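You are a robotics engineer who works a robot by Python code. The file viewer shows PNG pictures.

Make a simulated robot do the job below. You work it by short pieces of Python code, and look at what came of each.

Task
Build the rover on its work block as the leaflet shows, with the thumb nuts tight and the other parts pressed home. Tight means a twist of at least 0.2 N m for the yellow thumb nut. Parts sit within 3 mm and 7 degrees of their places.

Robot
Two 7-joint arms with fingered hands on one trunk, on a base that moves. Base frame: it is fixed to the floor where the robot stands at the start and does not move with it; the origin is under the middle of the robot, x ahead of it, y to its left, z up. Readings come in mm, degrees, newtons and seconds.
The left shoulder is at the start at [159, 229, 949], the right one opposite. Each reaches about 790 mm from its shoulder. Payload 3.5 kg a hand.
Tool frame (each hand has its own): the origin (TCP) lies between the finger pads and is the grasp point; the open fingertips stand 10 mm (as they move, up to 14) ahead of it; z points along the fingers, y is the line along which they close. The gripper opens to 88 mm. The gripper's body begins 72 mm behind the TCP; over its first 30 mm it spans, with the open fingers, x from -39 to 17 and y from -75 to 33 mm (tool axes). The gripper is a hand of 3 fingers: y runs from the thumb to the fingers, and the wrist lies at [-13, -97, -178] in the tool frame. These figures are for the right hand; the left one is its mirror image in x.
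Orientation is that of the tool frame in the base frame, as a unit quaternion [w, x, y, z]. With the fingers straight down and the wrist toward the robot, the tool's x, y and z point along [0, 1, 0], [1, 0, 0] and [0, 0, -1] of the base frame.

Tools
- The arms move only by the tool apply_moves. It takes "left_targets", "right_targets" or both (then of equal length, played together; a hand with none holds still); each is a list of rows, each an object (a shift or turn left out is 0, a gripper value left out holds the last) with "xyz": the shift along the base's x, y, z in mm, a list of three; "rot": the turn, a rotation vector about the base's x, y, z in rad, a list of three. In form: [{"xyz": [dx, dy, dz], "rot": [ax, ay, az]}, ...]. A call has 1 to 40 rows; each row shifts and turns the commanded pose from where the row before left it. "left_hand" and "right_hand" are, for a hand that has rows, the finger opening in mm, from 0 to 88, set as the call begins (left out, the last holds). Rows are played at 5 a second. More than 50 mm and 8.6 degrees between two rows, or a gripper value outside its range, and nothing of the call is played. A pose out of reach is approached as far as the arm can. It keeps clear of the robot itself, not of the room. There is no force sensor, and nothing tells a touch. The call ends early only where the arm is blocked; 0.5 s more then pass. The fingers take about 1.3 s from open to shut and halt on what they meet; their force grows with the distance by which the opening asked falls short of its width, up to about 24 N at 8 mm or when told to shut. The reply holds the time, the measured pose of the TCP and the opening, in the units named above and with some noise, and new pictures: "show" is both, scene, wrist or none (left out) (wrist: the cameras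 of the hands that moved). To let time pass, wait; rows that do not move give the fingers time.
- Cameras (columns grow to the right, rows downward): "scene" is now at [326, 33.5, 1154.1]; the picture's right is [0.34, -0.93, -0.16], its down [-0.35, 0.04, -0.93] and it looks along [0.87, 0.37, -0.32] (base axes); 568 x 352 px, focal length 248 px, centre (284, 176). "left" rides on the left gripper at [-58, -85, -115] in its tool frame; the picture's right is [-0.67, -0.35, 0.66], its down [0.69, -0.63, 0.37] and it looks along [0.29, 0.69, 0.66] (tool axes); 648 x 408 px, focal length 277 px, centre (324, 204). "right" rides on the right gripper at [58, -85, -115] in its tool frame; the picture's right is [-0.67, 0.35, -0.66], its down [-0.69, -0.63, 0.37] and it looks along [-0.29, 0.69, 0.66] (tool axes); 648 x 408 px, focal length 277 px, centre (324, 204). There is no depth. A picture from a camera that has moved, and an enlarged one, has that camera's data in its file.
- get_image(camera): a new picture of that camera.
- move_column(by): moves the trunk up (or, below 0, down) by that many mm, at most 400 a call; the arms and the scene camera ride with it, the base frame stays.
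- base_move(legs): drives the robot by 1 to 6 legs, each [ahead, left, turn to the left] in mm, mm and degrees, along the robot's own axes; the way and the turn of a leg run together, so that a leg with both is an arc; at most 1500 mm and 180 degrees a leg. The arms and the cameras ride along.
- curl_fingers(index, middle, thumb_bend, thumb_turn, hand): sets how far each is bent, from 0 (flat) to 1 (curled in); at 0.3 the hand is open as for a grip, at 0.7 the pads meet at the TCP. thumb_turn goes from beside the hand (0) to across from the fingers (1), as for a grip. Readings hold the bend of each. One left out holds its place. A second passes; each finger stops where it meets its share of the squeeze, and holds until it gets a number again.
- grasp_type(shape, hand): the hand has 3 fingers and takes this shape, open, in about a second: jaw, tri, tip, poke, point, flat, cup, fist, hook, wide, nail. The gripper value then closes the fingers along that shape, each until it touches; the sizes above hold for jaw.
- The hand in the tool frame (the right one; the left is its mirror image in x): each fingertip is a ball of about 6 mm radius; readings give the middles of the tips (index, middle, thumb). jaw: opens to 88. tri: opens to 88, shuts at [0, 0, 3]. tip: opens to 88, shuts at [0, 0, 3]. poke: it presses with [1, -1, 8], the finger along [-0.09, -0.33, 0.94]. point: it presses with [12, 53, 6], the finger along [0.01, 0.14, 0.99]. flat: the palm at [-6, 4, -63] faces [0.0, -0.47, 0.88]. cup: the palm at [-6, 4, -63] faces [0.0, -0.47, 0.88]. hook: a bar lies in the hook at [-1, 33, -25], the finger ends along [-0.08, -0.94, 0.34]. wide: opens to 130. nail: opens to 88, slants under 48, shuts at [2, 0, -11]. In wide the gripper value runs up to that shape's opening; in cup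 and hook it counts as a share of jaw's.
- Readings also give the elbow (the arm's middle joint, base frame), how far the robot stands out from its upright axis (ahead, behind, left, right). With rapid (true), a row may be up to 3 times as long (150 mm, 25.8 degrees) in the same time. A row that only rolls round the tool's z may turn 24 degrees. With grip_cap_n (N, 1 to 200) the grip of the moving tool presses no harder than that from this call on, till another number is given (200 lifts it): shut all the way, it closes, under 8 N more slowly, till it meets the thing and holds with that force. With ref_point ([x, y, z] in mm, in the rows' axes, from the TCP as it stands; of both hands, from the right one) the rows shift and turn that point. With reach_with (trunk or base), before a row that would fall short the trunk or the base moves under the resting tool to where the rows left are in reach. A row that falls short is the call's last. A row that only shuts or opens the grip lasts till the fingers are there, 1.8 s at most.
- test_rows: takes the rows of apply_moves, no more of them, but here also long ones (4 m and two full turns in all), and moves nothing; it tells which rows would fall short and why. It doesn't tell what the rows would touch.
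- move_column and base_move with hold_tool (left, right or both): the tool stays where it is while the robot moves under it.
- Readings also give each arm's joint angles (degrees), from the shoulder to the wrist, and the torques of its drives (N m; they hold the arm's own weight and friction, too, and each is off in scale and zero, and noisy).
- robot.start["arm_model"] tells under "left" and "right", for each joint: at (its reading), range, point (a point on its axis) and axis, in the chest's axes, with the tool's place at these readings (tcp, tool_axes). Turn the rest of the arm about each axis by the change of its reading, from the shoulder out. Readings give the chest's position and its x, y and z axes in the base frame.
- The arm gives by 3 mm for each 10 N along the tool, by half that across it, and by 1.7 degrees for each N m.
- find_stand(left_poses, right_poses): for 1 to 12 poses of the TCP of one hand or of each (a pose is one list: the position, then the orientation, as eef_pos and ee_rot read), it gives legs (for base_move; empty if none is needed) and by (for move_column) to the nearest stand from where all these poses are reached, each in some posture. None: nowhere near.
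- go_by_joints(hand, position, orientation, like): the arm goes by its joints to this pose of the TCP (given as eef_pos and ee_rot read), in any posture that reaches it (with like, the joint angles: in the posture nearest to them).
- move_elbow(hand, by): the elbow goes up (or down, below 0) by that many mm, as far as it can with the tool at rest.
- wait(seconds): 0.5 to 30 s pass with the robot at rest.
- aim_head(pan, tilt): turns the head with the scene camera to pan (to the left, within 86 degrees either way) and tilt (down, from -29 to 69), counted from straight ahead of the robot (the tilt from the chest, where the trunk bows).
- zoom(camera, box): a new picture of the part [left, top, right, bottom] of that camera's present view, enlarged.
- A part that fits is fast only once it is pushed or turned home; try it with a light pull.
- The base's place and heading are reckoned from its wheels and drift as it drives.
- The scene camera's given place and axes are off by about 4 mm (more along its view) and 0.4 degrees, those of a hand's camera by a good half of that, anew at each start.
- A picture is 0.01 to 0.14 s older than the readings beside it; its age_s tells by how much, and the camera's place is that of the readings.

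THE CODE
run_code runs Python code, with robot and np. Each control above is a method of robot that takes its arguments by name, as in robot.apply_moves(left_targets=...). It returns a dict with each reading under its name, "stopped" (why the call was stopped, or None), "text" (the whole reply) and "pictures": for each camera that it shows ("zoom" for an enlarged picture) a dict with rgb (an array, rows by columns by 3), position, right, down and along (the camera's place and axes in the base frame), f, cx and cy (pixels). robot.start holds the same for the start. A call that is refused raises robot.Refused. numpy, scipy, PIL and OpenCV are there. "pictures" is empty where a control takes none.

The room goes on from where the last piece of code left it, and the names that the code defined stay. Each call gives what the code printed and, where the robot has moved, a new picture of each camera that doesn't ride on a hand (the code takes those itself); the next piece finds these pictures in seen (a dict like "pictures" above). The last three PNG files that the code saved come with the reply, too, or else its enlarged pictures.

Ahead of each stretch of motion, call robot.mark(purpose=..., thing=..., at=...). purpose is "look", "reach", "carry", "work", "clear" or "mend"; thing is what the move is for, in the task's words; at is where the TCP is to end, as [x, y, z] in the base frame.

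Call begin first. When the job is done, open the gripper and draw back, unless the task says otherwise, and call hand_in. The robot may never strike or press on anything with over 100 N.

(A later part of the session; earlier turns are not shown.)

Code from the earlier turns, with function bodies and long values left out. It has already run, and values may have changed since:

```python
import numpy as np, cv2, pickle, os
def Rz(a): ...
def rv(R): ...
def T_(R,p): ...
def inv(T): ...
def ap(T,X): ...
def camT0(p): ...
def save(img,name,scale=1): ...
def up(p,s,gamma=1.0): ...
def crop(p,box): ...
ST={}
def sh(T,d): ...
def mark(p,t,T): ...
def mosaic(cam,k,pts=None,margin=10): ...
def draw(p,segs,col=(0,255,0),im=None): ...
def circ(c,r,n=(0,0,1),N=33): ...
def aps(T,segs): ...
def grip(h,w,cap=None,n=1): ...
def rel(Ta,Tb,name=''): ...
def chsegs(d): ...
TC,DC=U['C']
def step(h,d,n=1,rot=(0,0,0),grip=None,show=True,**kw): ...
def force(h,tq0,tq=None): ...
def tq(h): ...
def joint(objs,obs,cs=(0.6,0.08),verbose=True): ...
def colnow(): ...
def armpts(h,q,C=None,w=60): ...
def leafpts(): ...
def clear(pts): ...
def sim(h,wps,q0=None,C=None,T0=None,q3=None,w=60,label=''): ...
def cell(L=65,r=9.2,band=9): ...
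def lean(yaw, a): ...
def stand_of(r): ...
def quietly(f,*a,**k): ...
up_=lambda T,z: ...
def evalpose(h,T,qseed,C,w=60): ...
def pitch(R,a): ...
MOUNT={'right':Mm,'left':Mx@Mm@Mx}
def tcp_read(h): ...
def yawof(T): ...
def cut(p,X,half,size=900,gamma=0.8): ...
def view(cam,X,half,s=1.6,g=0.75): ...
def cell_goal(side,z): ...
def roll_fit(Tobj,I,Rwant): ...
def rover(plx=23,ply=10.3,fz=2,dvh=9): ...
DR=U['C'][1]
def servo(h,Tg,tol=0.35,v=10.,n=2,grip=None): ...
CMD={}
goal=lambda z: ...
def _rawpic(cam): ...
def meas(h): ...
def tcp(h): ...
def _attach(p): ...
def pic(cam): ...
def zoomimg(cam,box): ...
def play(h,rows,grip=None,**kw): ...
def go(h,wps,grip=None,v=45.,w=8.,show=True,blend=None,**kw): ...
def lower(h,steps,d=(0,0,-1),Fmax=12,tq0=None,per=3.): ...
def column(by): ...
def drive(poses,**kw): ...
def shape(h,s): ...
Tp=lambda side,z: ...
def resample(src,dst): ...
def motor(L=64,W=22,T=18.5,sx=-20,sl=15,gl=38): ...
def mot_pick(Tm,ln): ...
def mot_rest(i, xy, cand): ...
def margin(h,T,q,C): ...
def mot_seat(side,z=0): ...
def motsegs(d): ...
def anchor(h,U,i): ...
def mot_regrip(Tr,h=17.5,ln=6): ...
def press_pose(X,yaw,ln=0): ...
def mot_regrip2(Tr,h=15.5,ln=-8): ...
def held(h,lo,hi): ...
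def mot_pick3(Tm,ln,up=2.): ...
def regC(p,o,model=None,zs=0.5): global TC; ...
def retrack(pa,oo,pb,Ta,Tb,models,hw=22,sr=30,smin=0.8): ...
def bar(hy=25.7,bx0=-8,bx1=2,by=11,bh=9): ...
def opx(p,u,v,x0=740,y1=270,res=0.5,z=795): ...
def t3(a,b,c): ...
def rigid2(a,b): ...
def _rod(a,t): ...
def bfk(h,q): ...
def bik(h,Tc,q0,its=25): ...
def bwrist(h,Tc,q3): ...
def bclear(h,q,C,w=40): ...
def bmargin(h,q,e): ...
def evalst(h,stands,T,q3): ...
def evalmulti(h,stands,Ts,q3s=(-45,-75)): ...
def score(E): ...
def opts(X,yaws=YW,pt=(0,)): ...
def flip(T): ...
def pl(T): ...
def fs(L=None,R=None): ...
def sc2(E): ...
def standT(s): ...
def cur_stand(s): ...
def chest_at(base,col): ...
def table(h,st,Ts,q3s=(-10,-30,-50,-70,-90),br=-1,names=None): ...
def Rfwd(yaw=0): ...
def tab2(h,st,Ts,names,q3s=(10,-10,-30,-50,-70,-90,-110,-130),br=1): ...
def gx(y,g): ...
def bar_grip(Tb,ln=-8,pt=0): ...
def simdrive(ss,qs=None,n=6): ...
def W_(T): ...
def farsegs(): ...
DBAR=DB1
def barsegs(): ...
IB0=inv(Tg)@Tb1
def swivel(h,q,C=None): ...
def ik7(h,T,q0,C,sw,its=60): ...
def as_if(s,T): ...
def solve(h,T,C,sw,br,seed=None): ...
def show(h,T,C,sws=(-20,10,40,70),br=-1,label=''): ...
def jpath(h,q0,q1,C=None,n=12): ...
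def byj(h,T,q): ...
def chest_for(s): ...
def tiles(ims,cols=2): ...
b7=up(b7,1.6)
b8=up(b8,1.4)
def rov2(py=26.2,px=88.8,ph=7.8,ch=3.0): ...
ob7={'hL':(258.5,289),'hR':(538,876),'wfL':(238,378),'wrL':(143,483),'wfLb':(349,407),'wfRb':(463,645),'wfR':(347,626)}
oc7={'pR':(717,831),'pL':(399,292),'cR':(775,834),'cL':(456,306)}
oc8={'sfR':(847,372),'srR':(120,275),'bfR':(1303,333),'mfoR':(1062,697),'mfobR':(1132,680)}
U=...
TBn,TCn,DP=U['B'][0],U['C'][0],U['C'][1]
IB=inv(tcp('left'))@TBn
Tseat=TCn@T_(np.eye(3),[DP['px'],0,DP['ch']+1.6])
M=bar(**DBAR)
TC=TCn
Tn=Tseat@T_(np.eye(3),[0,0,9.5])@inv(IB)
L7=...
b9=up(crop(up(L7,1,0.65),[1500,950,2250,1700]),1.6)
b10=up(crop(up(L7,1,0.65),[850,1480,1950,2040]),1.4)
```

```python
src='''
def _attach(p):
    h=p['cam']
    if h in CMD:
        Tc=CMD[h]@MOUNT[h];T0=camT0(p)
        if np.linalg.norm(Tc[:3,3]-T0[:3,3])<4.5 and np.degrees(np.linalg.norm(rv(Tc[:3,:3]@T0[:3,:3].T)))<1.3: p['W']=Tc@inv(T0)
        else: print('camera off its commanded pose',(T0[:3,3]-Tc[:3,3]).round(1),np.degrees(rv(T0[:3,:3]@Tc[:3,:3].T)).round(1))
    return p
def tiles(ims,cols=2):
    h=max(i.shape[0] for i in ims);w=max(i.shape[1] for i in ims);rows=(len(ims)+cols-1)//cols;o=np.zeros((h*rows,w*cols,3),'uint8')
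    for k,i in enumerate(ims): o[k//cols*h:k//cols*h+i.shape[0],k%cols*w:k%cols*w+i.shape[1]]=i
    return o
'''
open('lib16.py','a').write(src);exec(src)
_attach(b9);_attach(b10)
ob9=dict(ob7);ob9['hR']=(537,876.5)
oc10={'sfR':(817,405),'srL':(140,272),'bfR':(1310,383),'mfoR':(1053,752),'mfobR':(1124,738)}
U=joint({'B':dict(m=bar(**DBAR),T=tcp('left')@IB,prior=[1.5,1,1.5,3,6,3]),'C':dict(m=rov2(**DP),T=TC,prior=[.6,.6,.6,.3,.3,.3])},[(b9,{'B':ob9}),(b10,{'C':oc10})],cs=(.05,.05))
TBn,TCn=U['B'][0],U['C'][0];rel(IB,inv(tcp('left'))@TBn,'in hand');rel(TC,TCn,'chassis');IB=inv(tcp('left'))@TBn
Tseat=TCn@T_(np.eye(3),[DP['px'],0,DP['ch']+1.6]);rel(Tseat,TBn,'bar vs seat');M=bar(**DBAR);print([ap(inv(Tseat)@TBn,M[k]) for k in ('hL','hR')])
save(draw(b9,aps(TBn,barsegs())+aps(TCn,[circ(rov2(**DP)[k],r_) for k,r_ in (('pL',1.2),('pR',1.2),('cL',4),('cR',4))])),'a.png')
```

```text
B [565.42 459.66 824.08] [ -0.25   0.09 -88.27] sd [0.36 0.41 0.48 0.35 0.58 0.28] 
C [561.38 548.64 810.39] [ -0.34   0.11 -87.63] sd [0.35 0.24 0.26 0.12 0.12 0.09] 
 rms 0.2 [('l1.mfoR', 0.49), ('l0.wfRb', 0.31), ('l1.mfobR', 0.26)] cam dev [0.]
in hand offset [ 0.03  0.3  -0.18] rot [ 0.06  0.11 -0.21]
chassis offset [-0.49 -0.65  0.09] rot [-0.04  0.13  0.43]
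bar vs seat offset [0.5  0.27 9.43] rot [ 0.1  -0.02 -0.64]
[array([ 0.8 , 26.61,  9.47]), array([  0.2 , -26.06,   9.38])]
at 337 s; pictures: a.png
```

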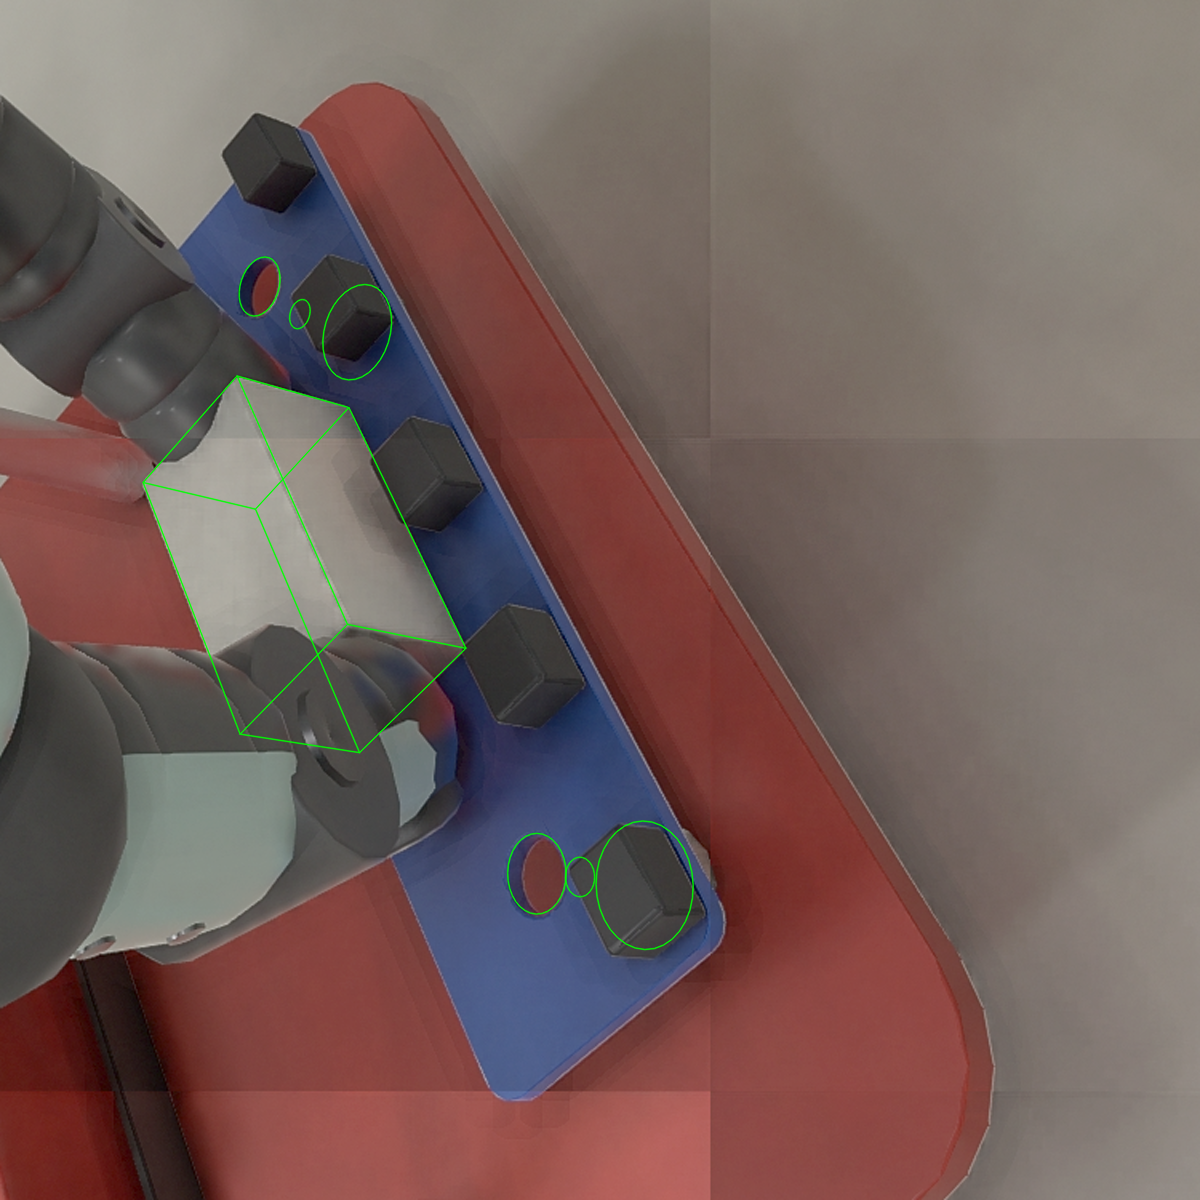

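```python
TC=TCn;mark('work','sensor bar',Tseat@inv(IB))
Tn=Tseat@T_(Rz(-0.2),[0.1,0.1,5.0])@inv(IB);tq0=tq('left')
go('left',[Tn],v=3,w=2);held('left',14,23);print('F',force('left',tq0))
b11=view('left',ap(TC,[DC['px'],0,8]),45,g=0.65);save(b11,'a.png')
```

```text
left at [565.1 461.6 830.8] e [ 1.   1.3 -0. ] [-0.1 -0.2 -0.5] w 17.2 q [  5.  62. -41. 124.  33. -94. 110.] elb [ 360.  700. 1084.] t 338.2
F [-0.12  0.09  0.04]
at 338 s; pictures: scene, a.png
```

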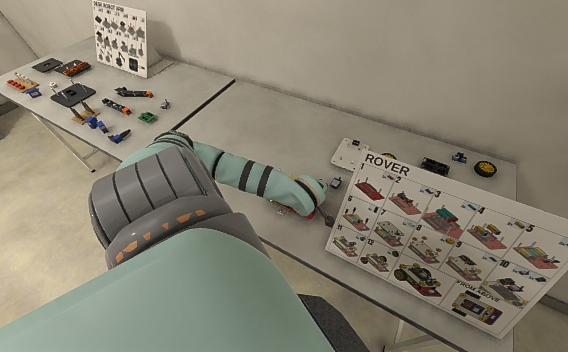

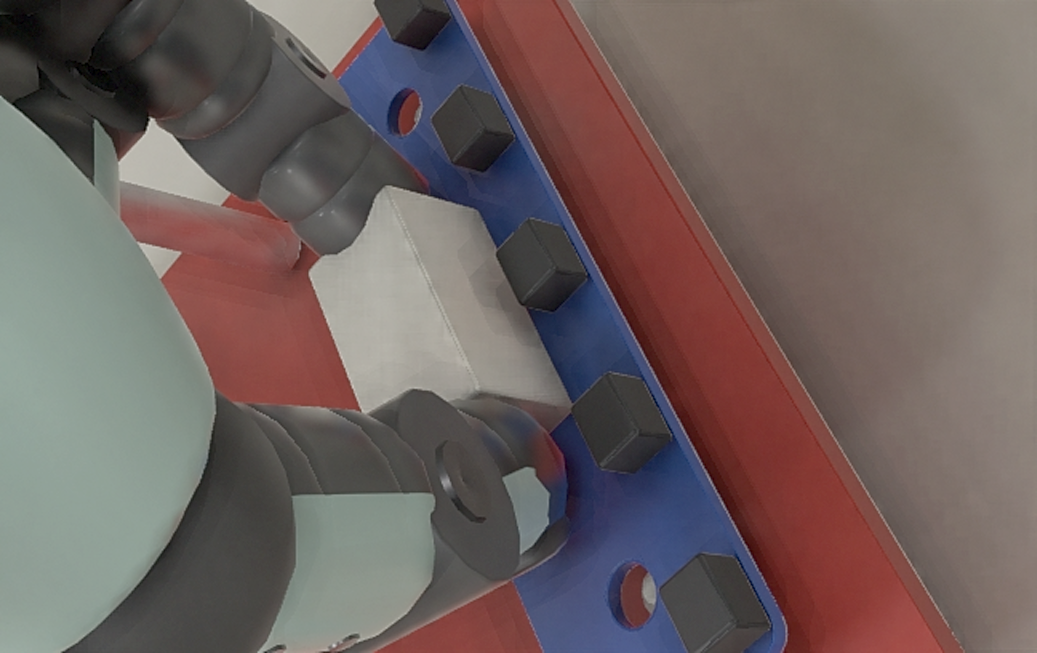

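```python
L8=mosaic('left',5,[ap(TC,[105,45,0]),ap(TC,[105,-55,0]),ap(TC,[-60,-40,50]),ap(TC,[60,-40,50]),ap(TC,[90,36,30])],margin=5)
b12=up(crop(up(L8,1,0.65),[1500,950,2250,1700]),1.6);b13=up(crop(up(L8,1,0.65),[850,1480,1950,2040]),1.4)
save(draw(b13,aps(TC,chsegs(DC))),'b.png')
save(draw(b12,aps(tcp('left')@IB,barsegs())+aps(TC,[circ(rov2(**DP)[k],r_) for k,r_ in (('pL',1.2),('pR',1.2),('cL',4),('cR',4))])),'a.png')
print(meas('left')[:3,3],ST['left_eef_pos'],tcp('left')[:3,3])
```

```text
[566.11 462.92 830.77] [565.6, 462.9, 831.5] [565.1  461.57 830.82]
at 338 s; pictures: b.png, a.png
```

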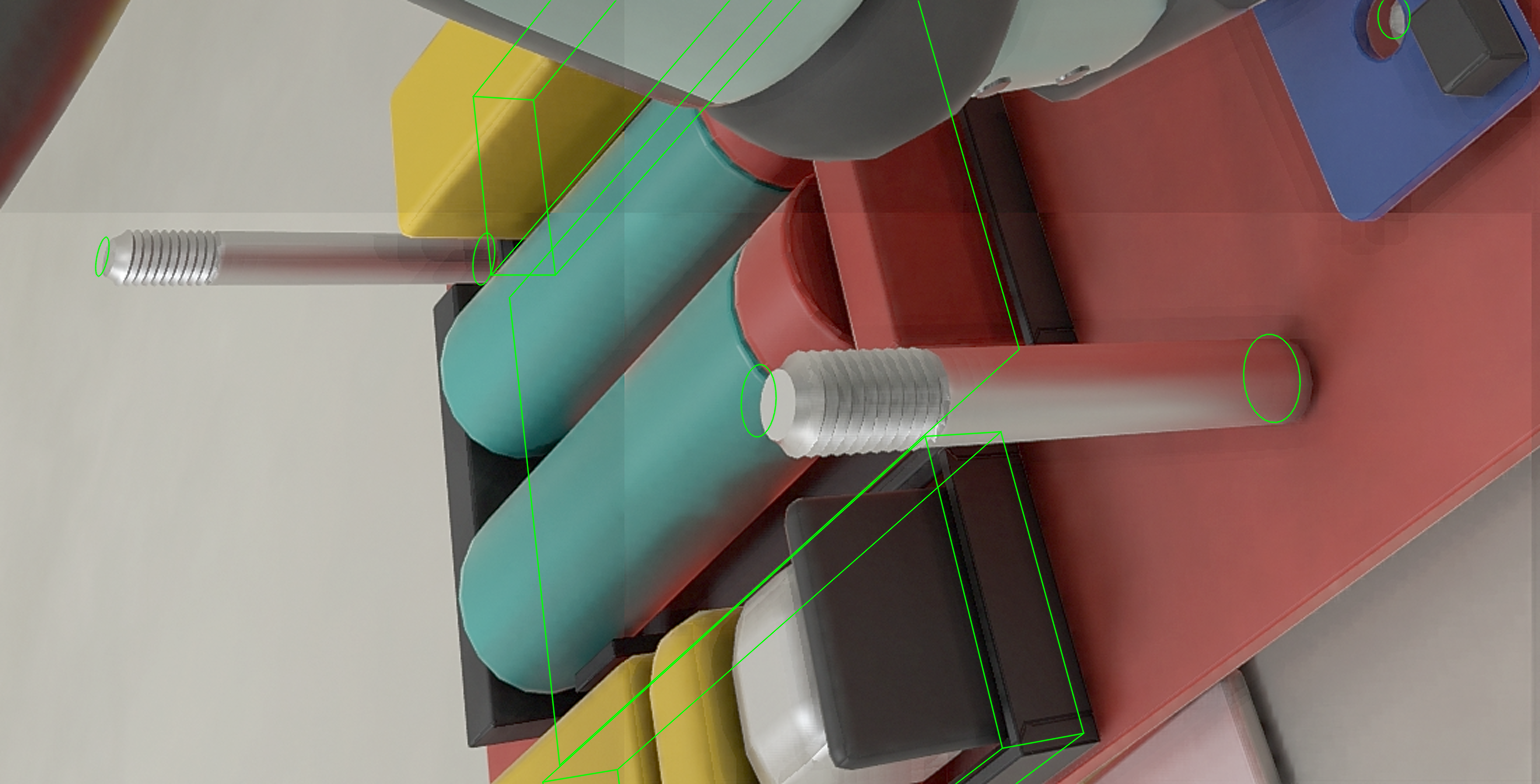

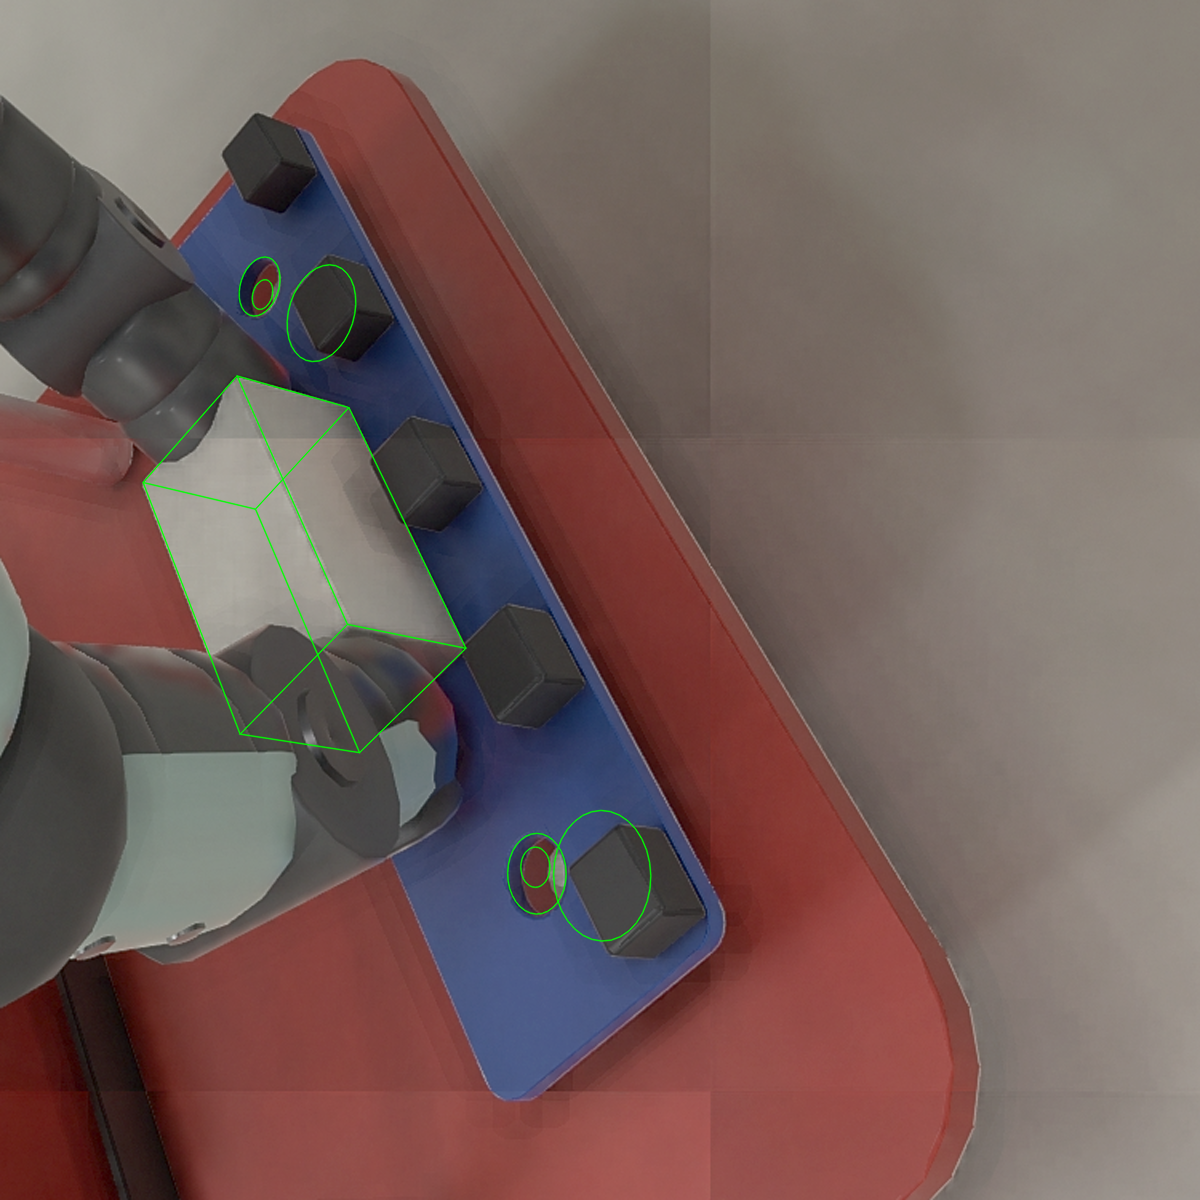

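```python
tq0,s=lower('left',[3.5],Fmax=6,tq0=tq0)
b11=view('left',ap(TC,[DC['px'],0,8]),45,g=0.65);save(b11,'a.png')
```

```text
cmd 3.5 lag -0.2 F [-1.1 -0.1  1.4] w 17.4
at 339 s; pictures: scene, a.png
```

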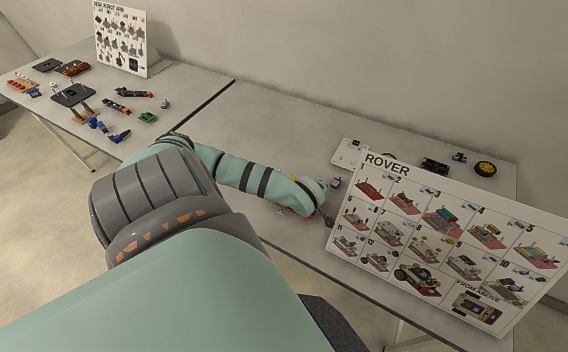

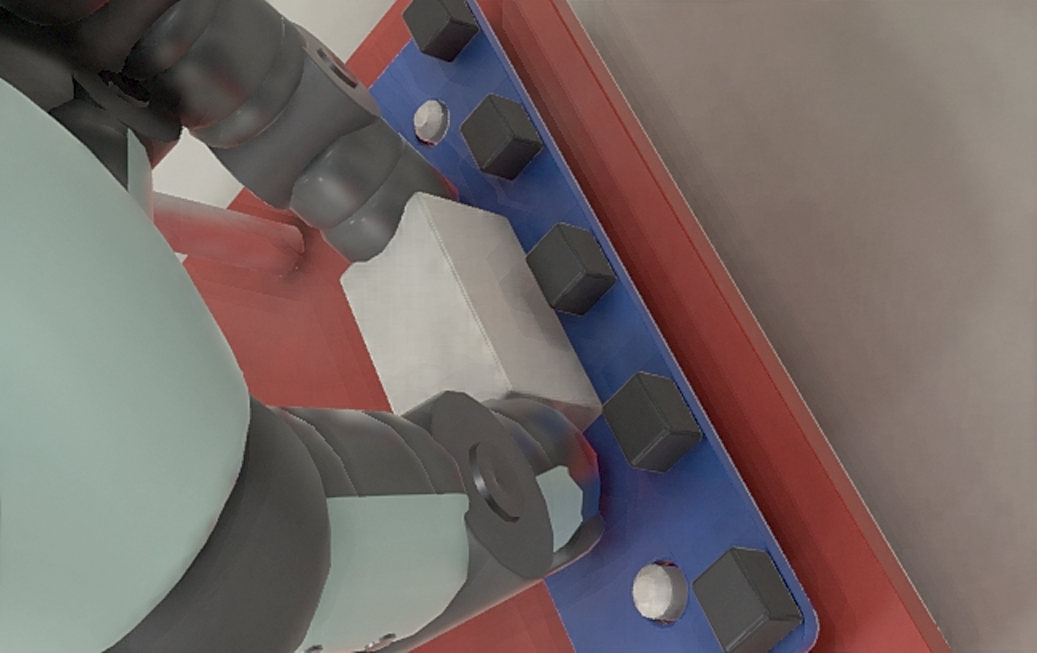

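```python
sA=view('scene',ap(TC,[-20,-45,10]),70);tq1=tq('left')
lower('left',[2,1.5],Fmax=6,tq0=tq1)
b11=view('left',ap(TC,[DC['px'],0,8]),45,g=0.65);save(b11,'a.png')
sB=view('scene',ap(TC,[-20,-45,10]),70);save(tiles([sA['rgb'],sB['rgb']],1),'b.png')
```

```text
cmd 2.0 lag -0.6 F [-0.3 -0.4 -0.1] w 17.5
 cmd 3.5 lag 0.7 F [ 0.4 -0.1 -4.8] w 17.6
at 340 s; pictures: scene, a.png, b.png
```

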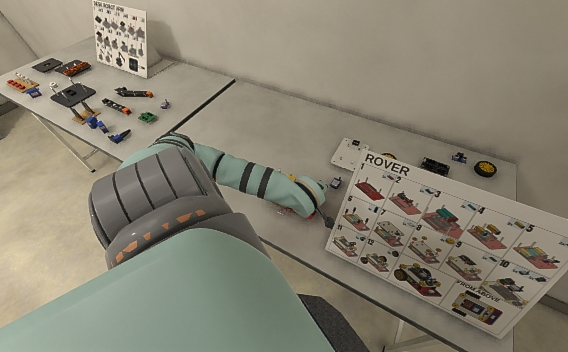

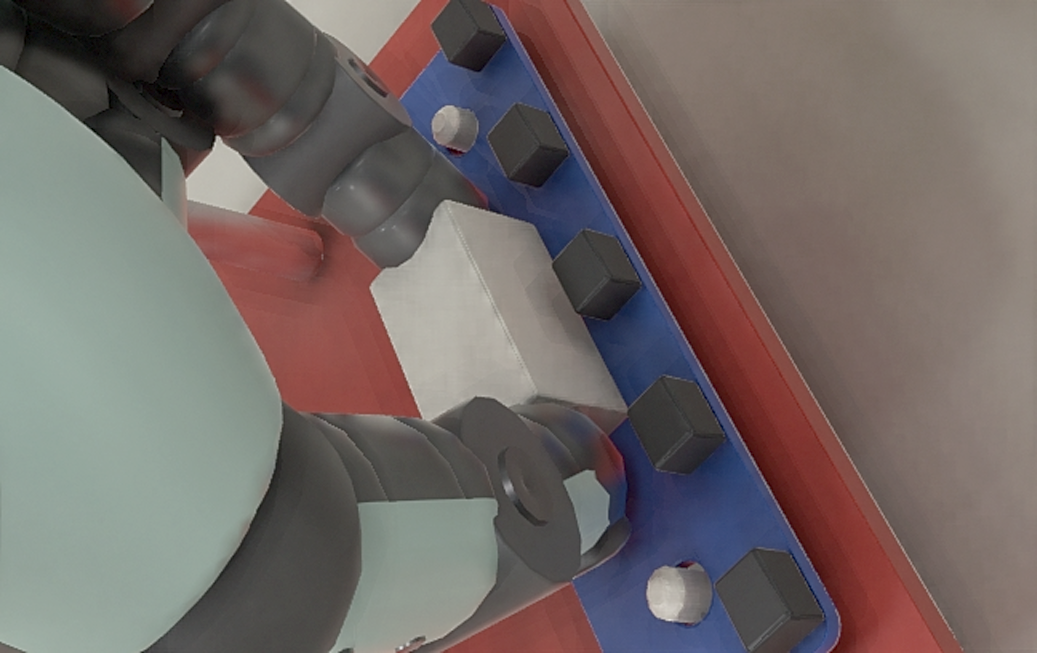

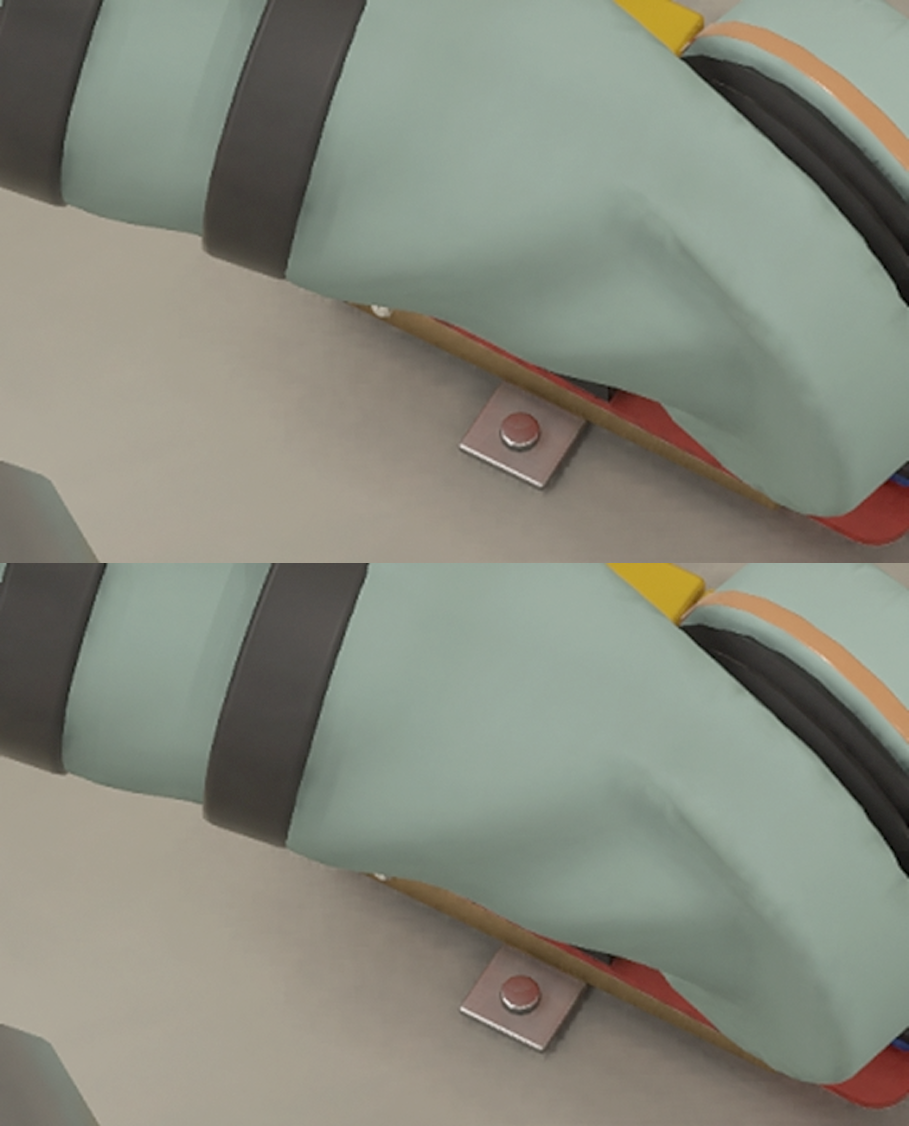

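```python
def pinview(): 
    p=zoomimg('left',[300,200,450,294.4]) if False else view('left',ap(tcp('left')@IB,[0,0,0]),45,g=0.65);return p
pA=pinview();out=[pA['rgb'][:,380:880]]
for k in range(2):
    lower('left',[1.6],Fmax=14,tq0=tq1);out.append(pinview()['rgb'][:,380:880])
save(tiles(out,3),'a.png')
sC=view('scene',ap(TC,[-20,-45,10]),70);save(tiles([sB['rgb'],sC['rgb']],1),'b.png')
```

```text
cmd 1.6 lag 2.1 F [ 1.1 -0.  -7.5] w 17.6
 cmd 1.6 lag 4.3 F [  0.9  -1.2 -10.3] w 17.5
camera off its commanded pose [-0.4  2.   4.6] [-0.1 -0.3 -0.4]
camera off its commanded pose [-0.4  2.   4.6] [-0.1 -0.3 -0.4]
at 341 s; pictures: scene, a.png, b.png
```

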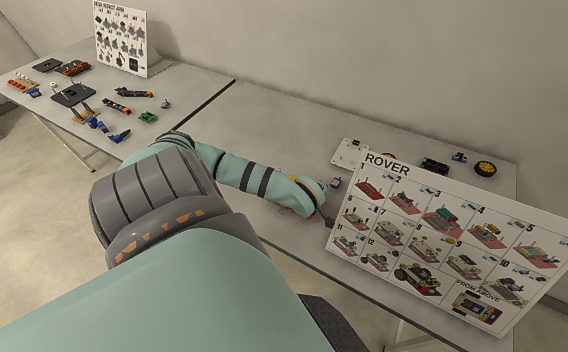

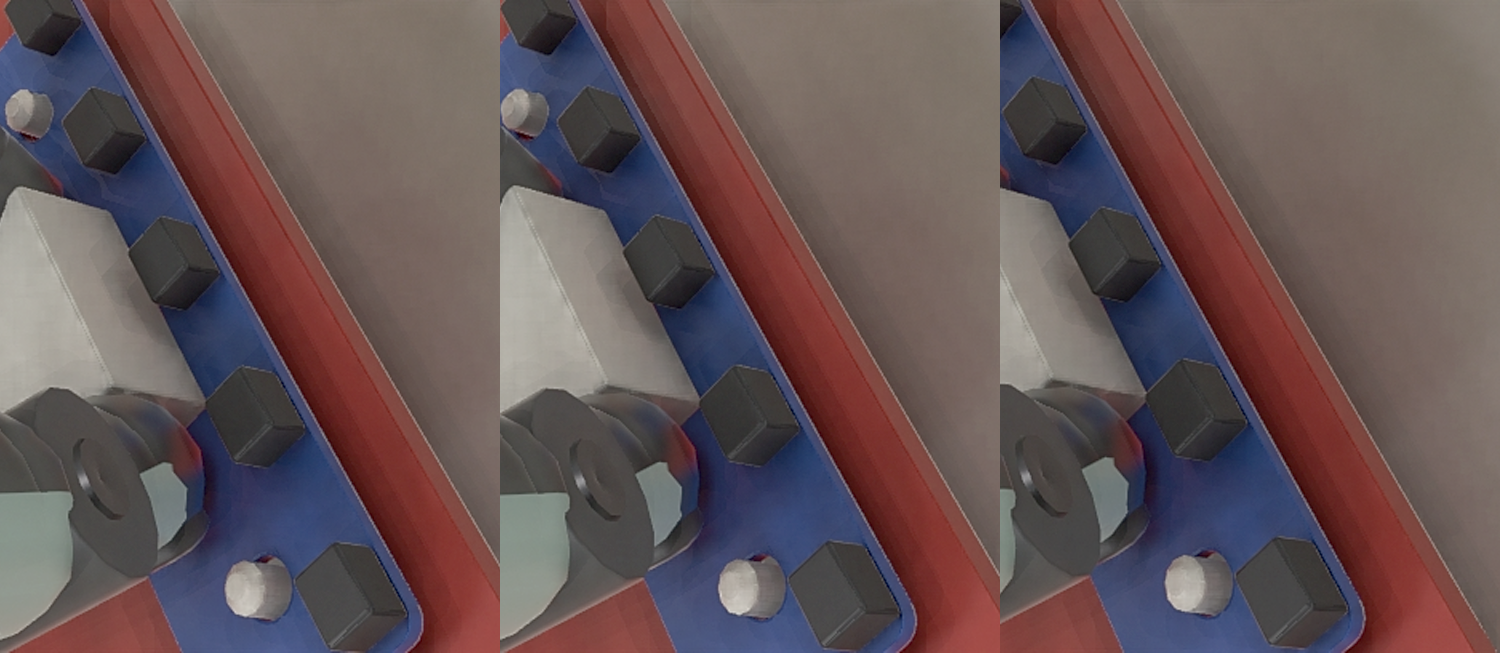

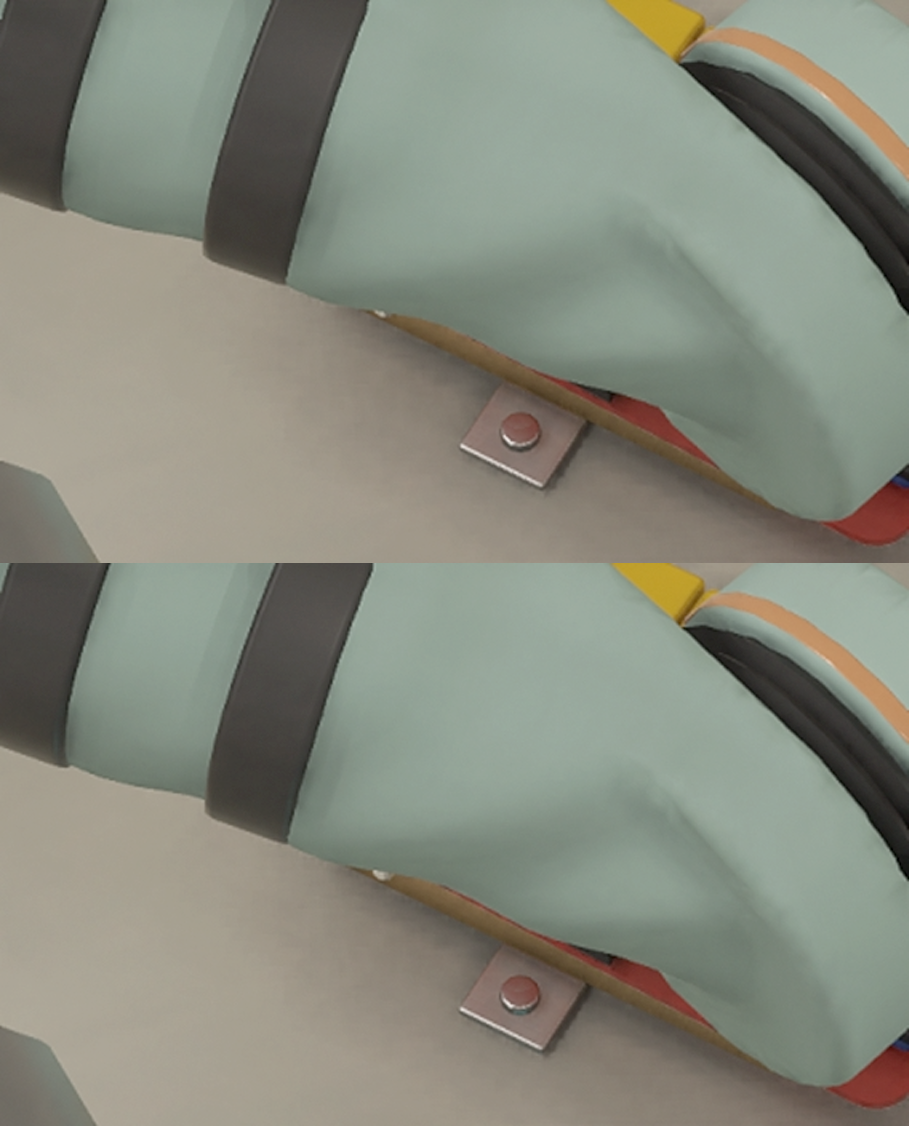

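```python
box=[300,205,450,205+150*408/648]
def pv(): return up(zoomimg('left',[300,215,440,215+140*408/648+30]),1.6,0.65)
pB=zoomimg('left',[345,270,425,320]);out=[up(pB,1,0.65)['rgb']]
for k in range(3):
    lower('left',[1.6],Fmax=20,tq0=tq1);out.append(up(zoomimg('left',[345,270,425,320]),1,0.65)['rgb'])
    if -force('left',tq1)[2]>16.5: break
save(tiles(out,2),'a.png')
sD=view('scene',ap(TC,[-20,-45,10]),70);save(tiles([sC['rgb'],sD['rgb']],1),'b.png')
```

```text
camera off its commanded pose [-0.4  2.   4.6] [-0.1 -0.3 -0.4]
 cmd 1.6 lag 3.8 F [  1.8  -0.4 -11.3] w 18.5
 cmd 1.6 lag 4.5 F [  1.7   0.7 -12.4] w 18.8
camera off its commanded pose [0.3 0.8 5.1] [-0.2 -0.1 -0.4]
 cmd 1.6 lag 4.7 F [  0.9   1.2 -12.1] w 18.8
camera off its commanded pose [0.1 0.2 4.5] [-0.1 -0.1 -0.4]
at 342 s; pictures: scene, a.png, b.png
```

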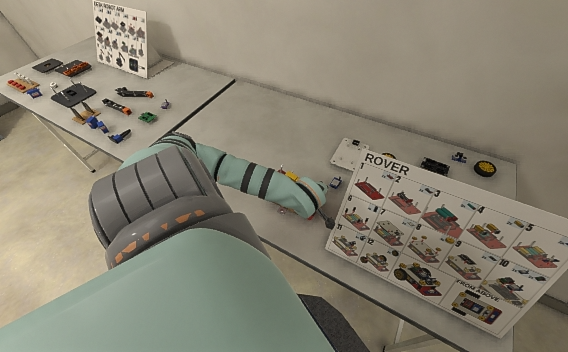

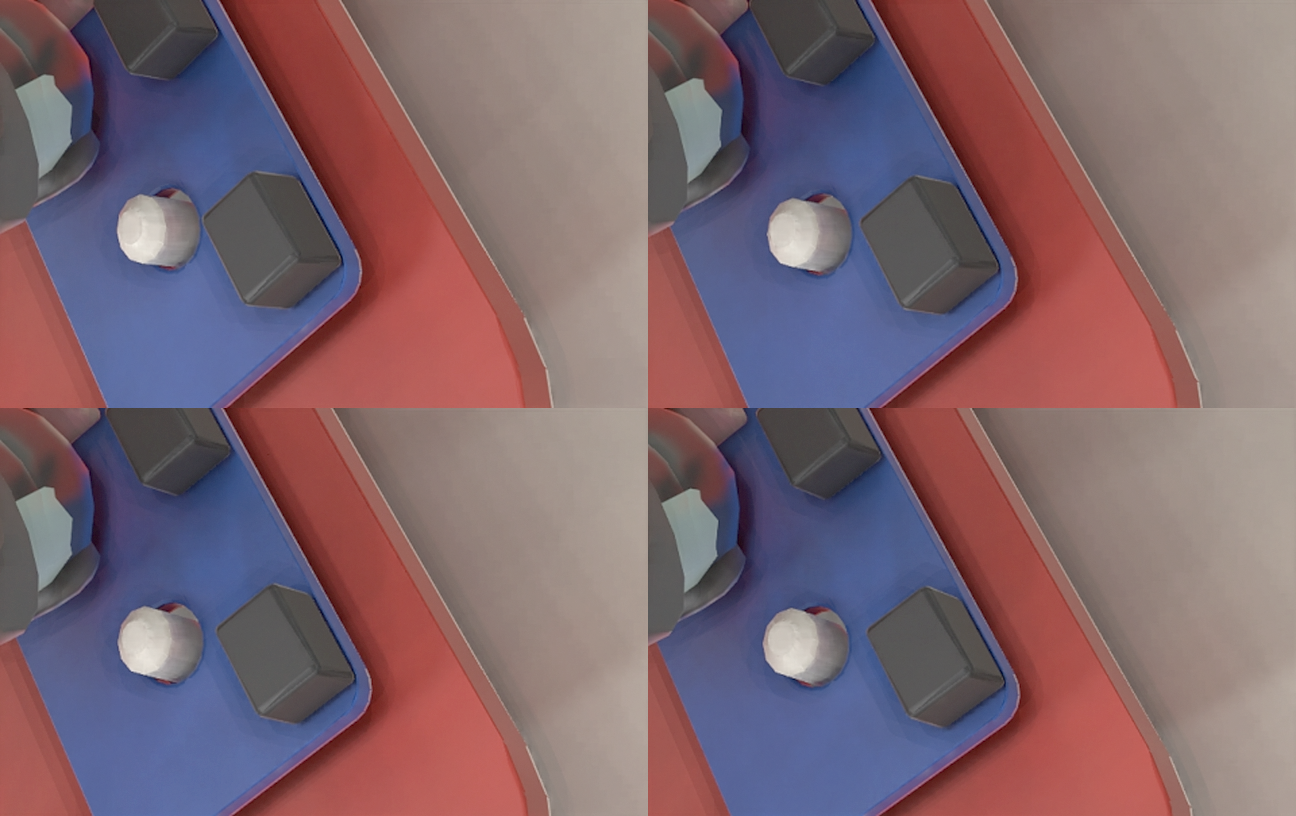

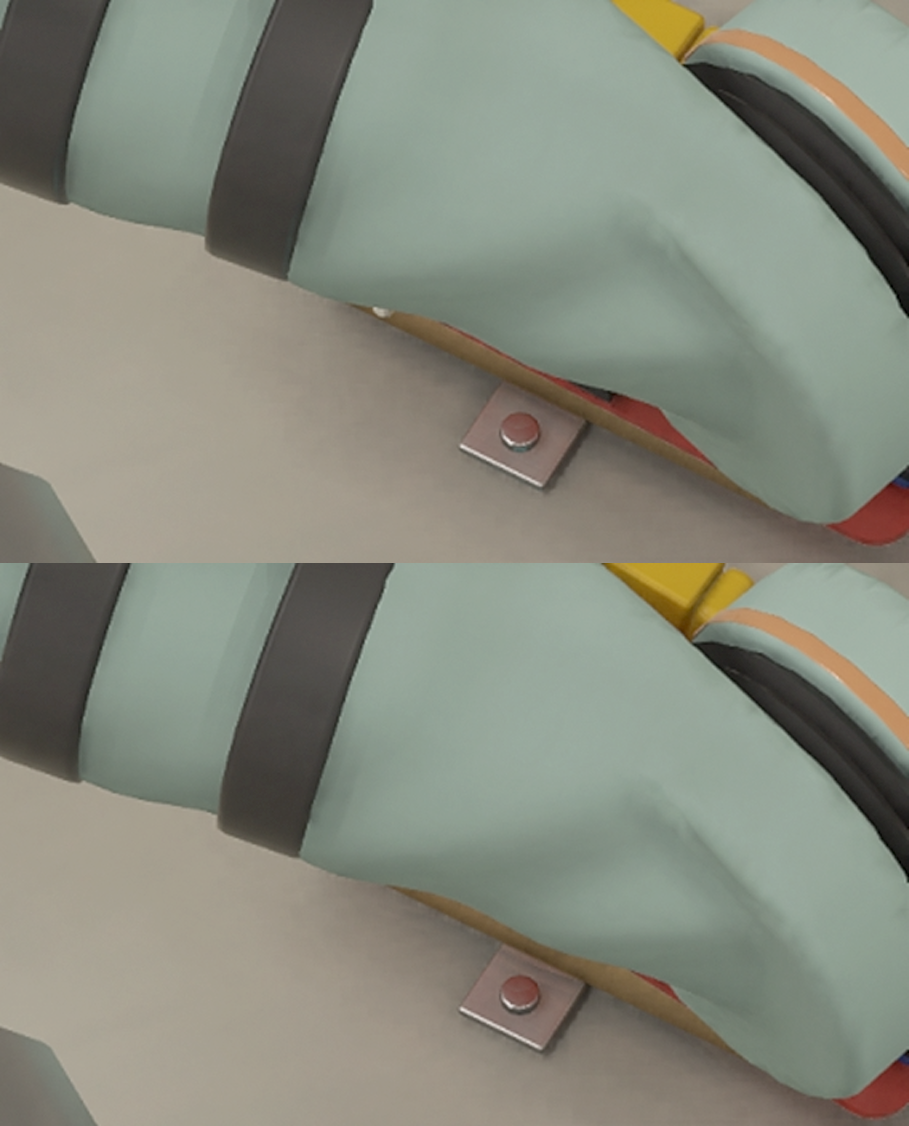

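```python
out=[]
for d in (5,3.5,2,2):
    step('left',[0,0,d],2 if d>3 else 1,show=False);print(d,'F',force('left',tq1).round(1),'w',ST['left_gripper_width'],(meas('left')[:3,3]-tcp('left')[:3,3]).round(1));out.append(up(zoomimg('left',[345,270,425,320]),1,0.65)['rgb'])
save(tiles(out,2),'a.png')
sD=view('scene',ap(TC,[-20,-45,10]),70);save(tiles([sA['rgb'],sD['rgb']],1),'b.png')
```

```text
5 F [  1.   -1.  -10.2] w 18.9 [ 1.1 -0.2  3.9]
camera off its commanded pose [1.3 0.7 4.4] [-0.2 -0.1 -0.4]
3.5 F [-0.3 -1.  -3.5] w 18.9 [-0.  -0.   0.1]
2 F [ 1.7  0.2 -0.3] w 18.8 [ 0.3  0.2 -1.5]
2 F [0.4 0.1 1.1] w 18.8 [-0.5  0.6 -0.8]
at 345 s; pictures: scene, a.png, b.png
```

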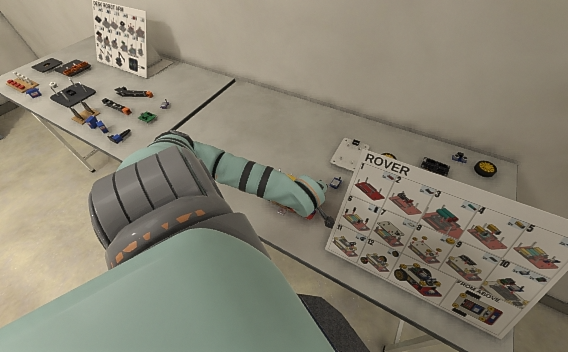

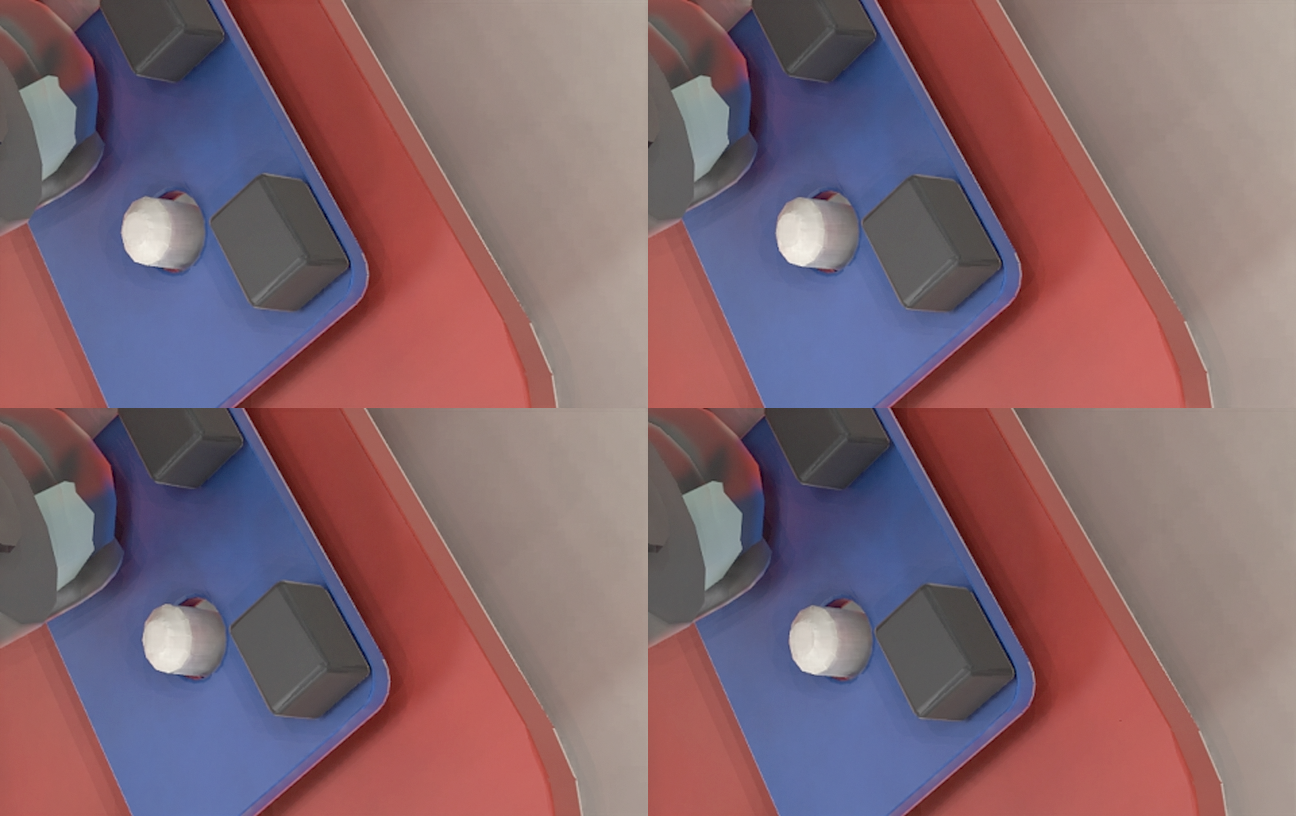

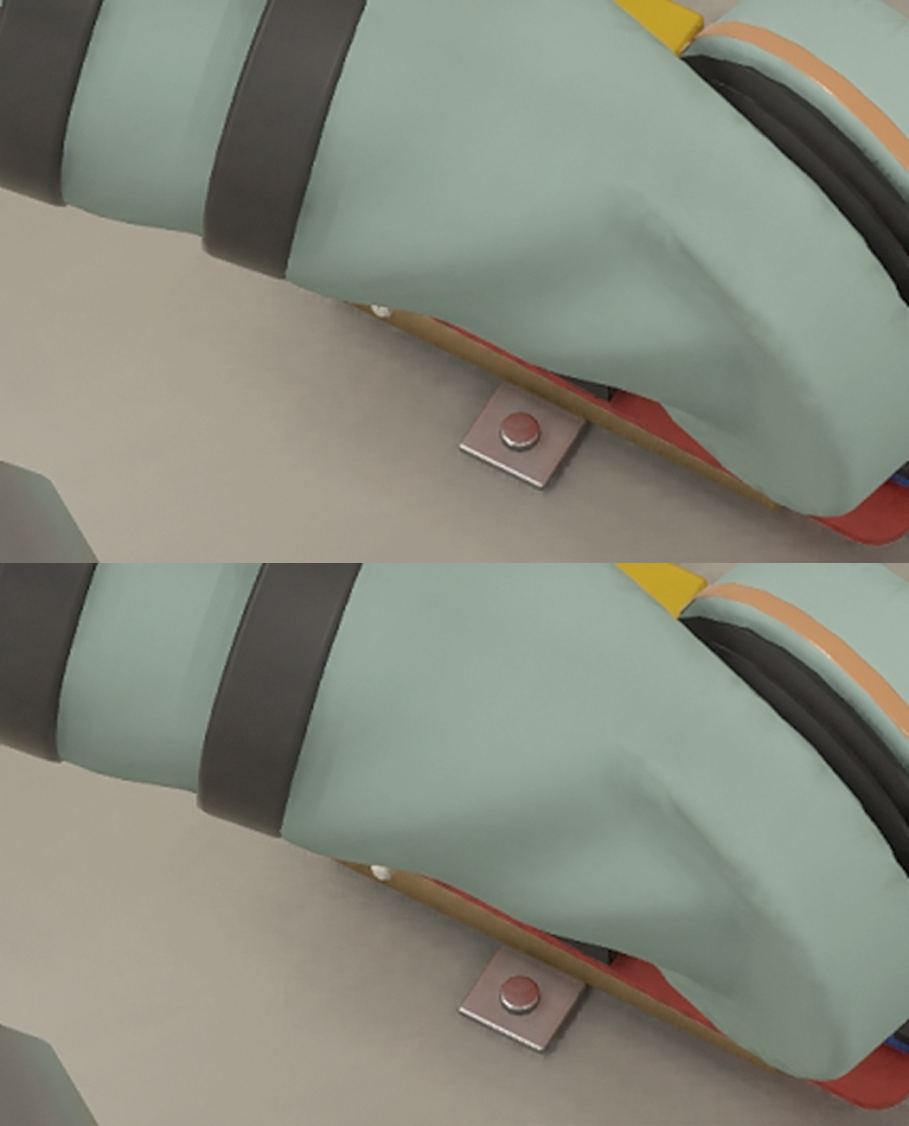

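```python
mark('clear','sensor bar',sh(tcp('left'),[0,25,100]))
step('left',[0,0,-1.3],1,show=False);grip('left',32)
T0_=tcp('left');go('left',[(up_(T0_,15),10),up_(T0_,60),sh(T0_,[0,40,95])],v=30)
c2=view('scene',TC[:3,3],140);save(c2,'a.png');save(view('left',ap(TC,[85,0,5]),70,g=0.7),'b.png')
```

```text
width 31.5 tips [[-0.5, 21.9, 3.1], [6.2, -2.9, -39.7], [-0.4, -22.2, 1.9]] pos [565.0, 462.5, 826.8] None
left at [565.4 502.4 921.9] e [ 0.8  2.3 -0.3] [-0.3 -0.2 -0.4] w 32.9 q [ -0.  80. -28. 137.  48. -94. 111.] elb [ 358.  742. 1178.] t 348.5
at 349 s; pictures: scene, a.png, b.png
```

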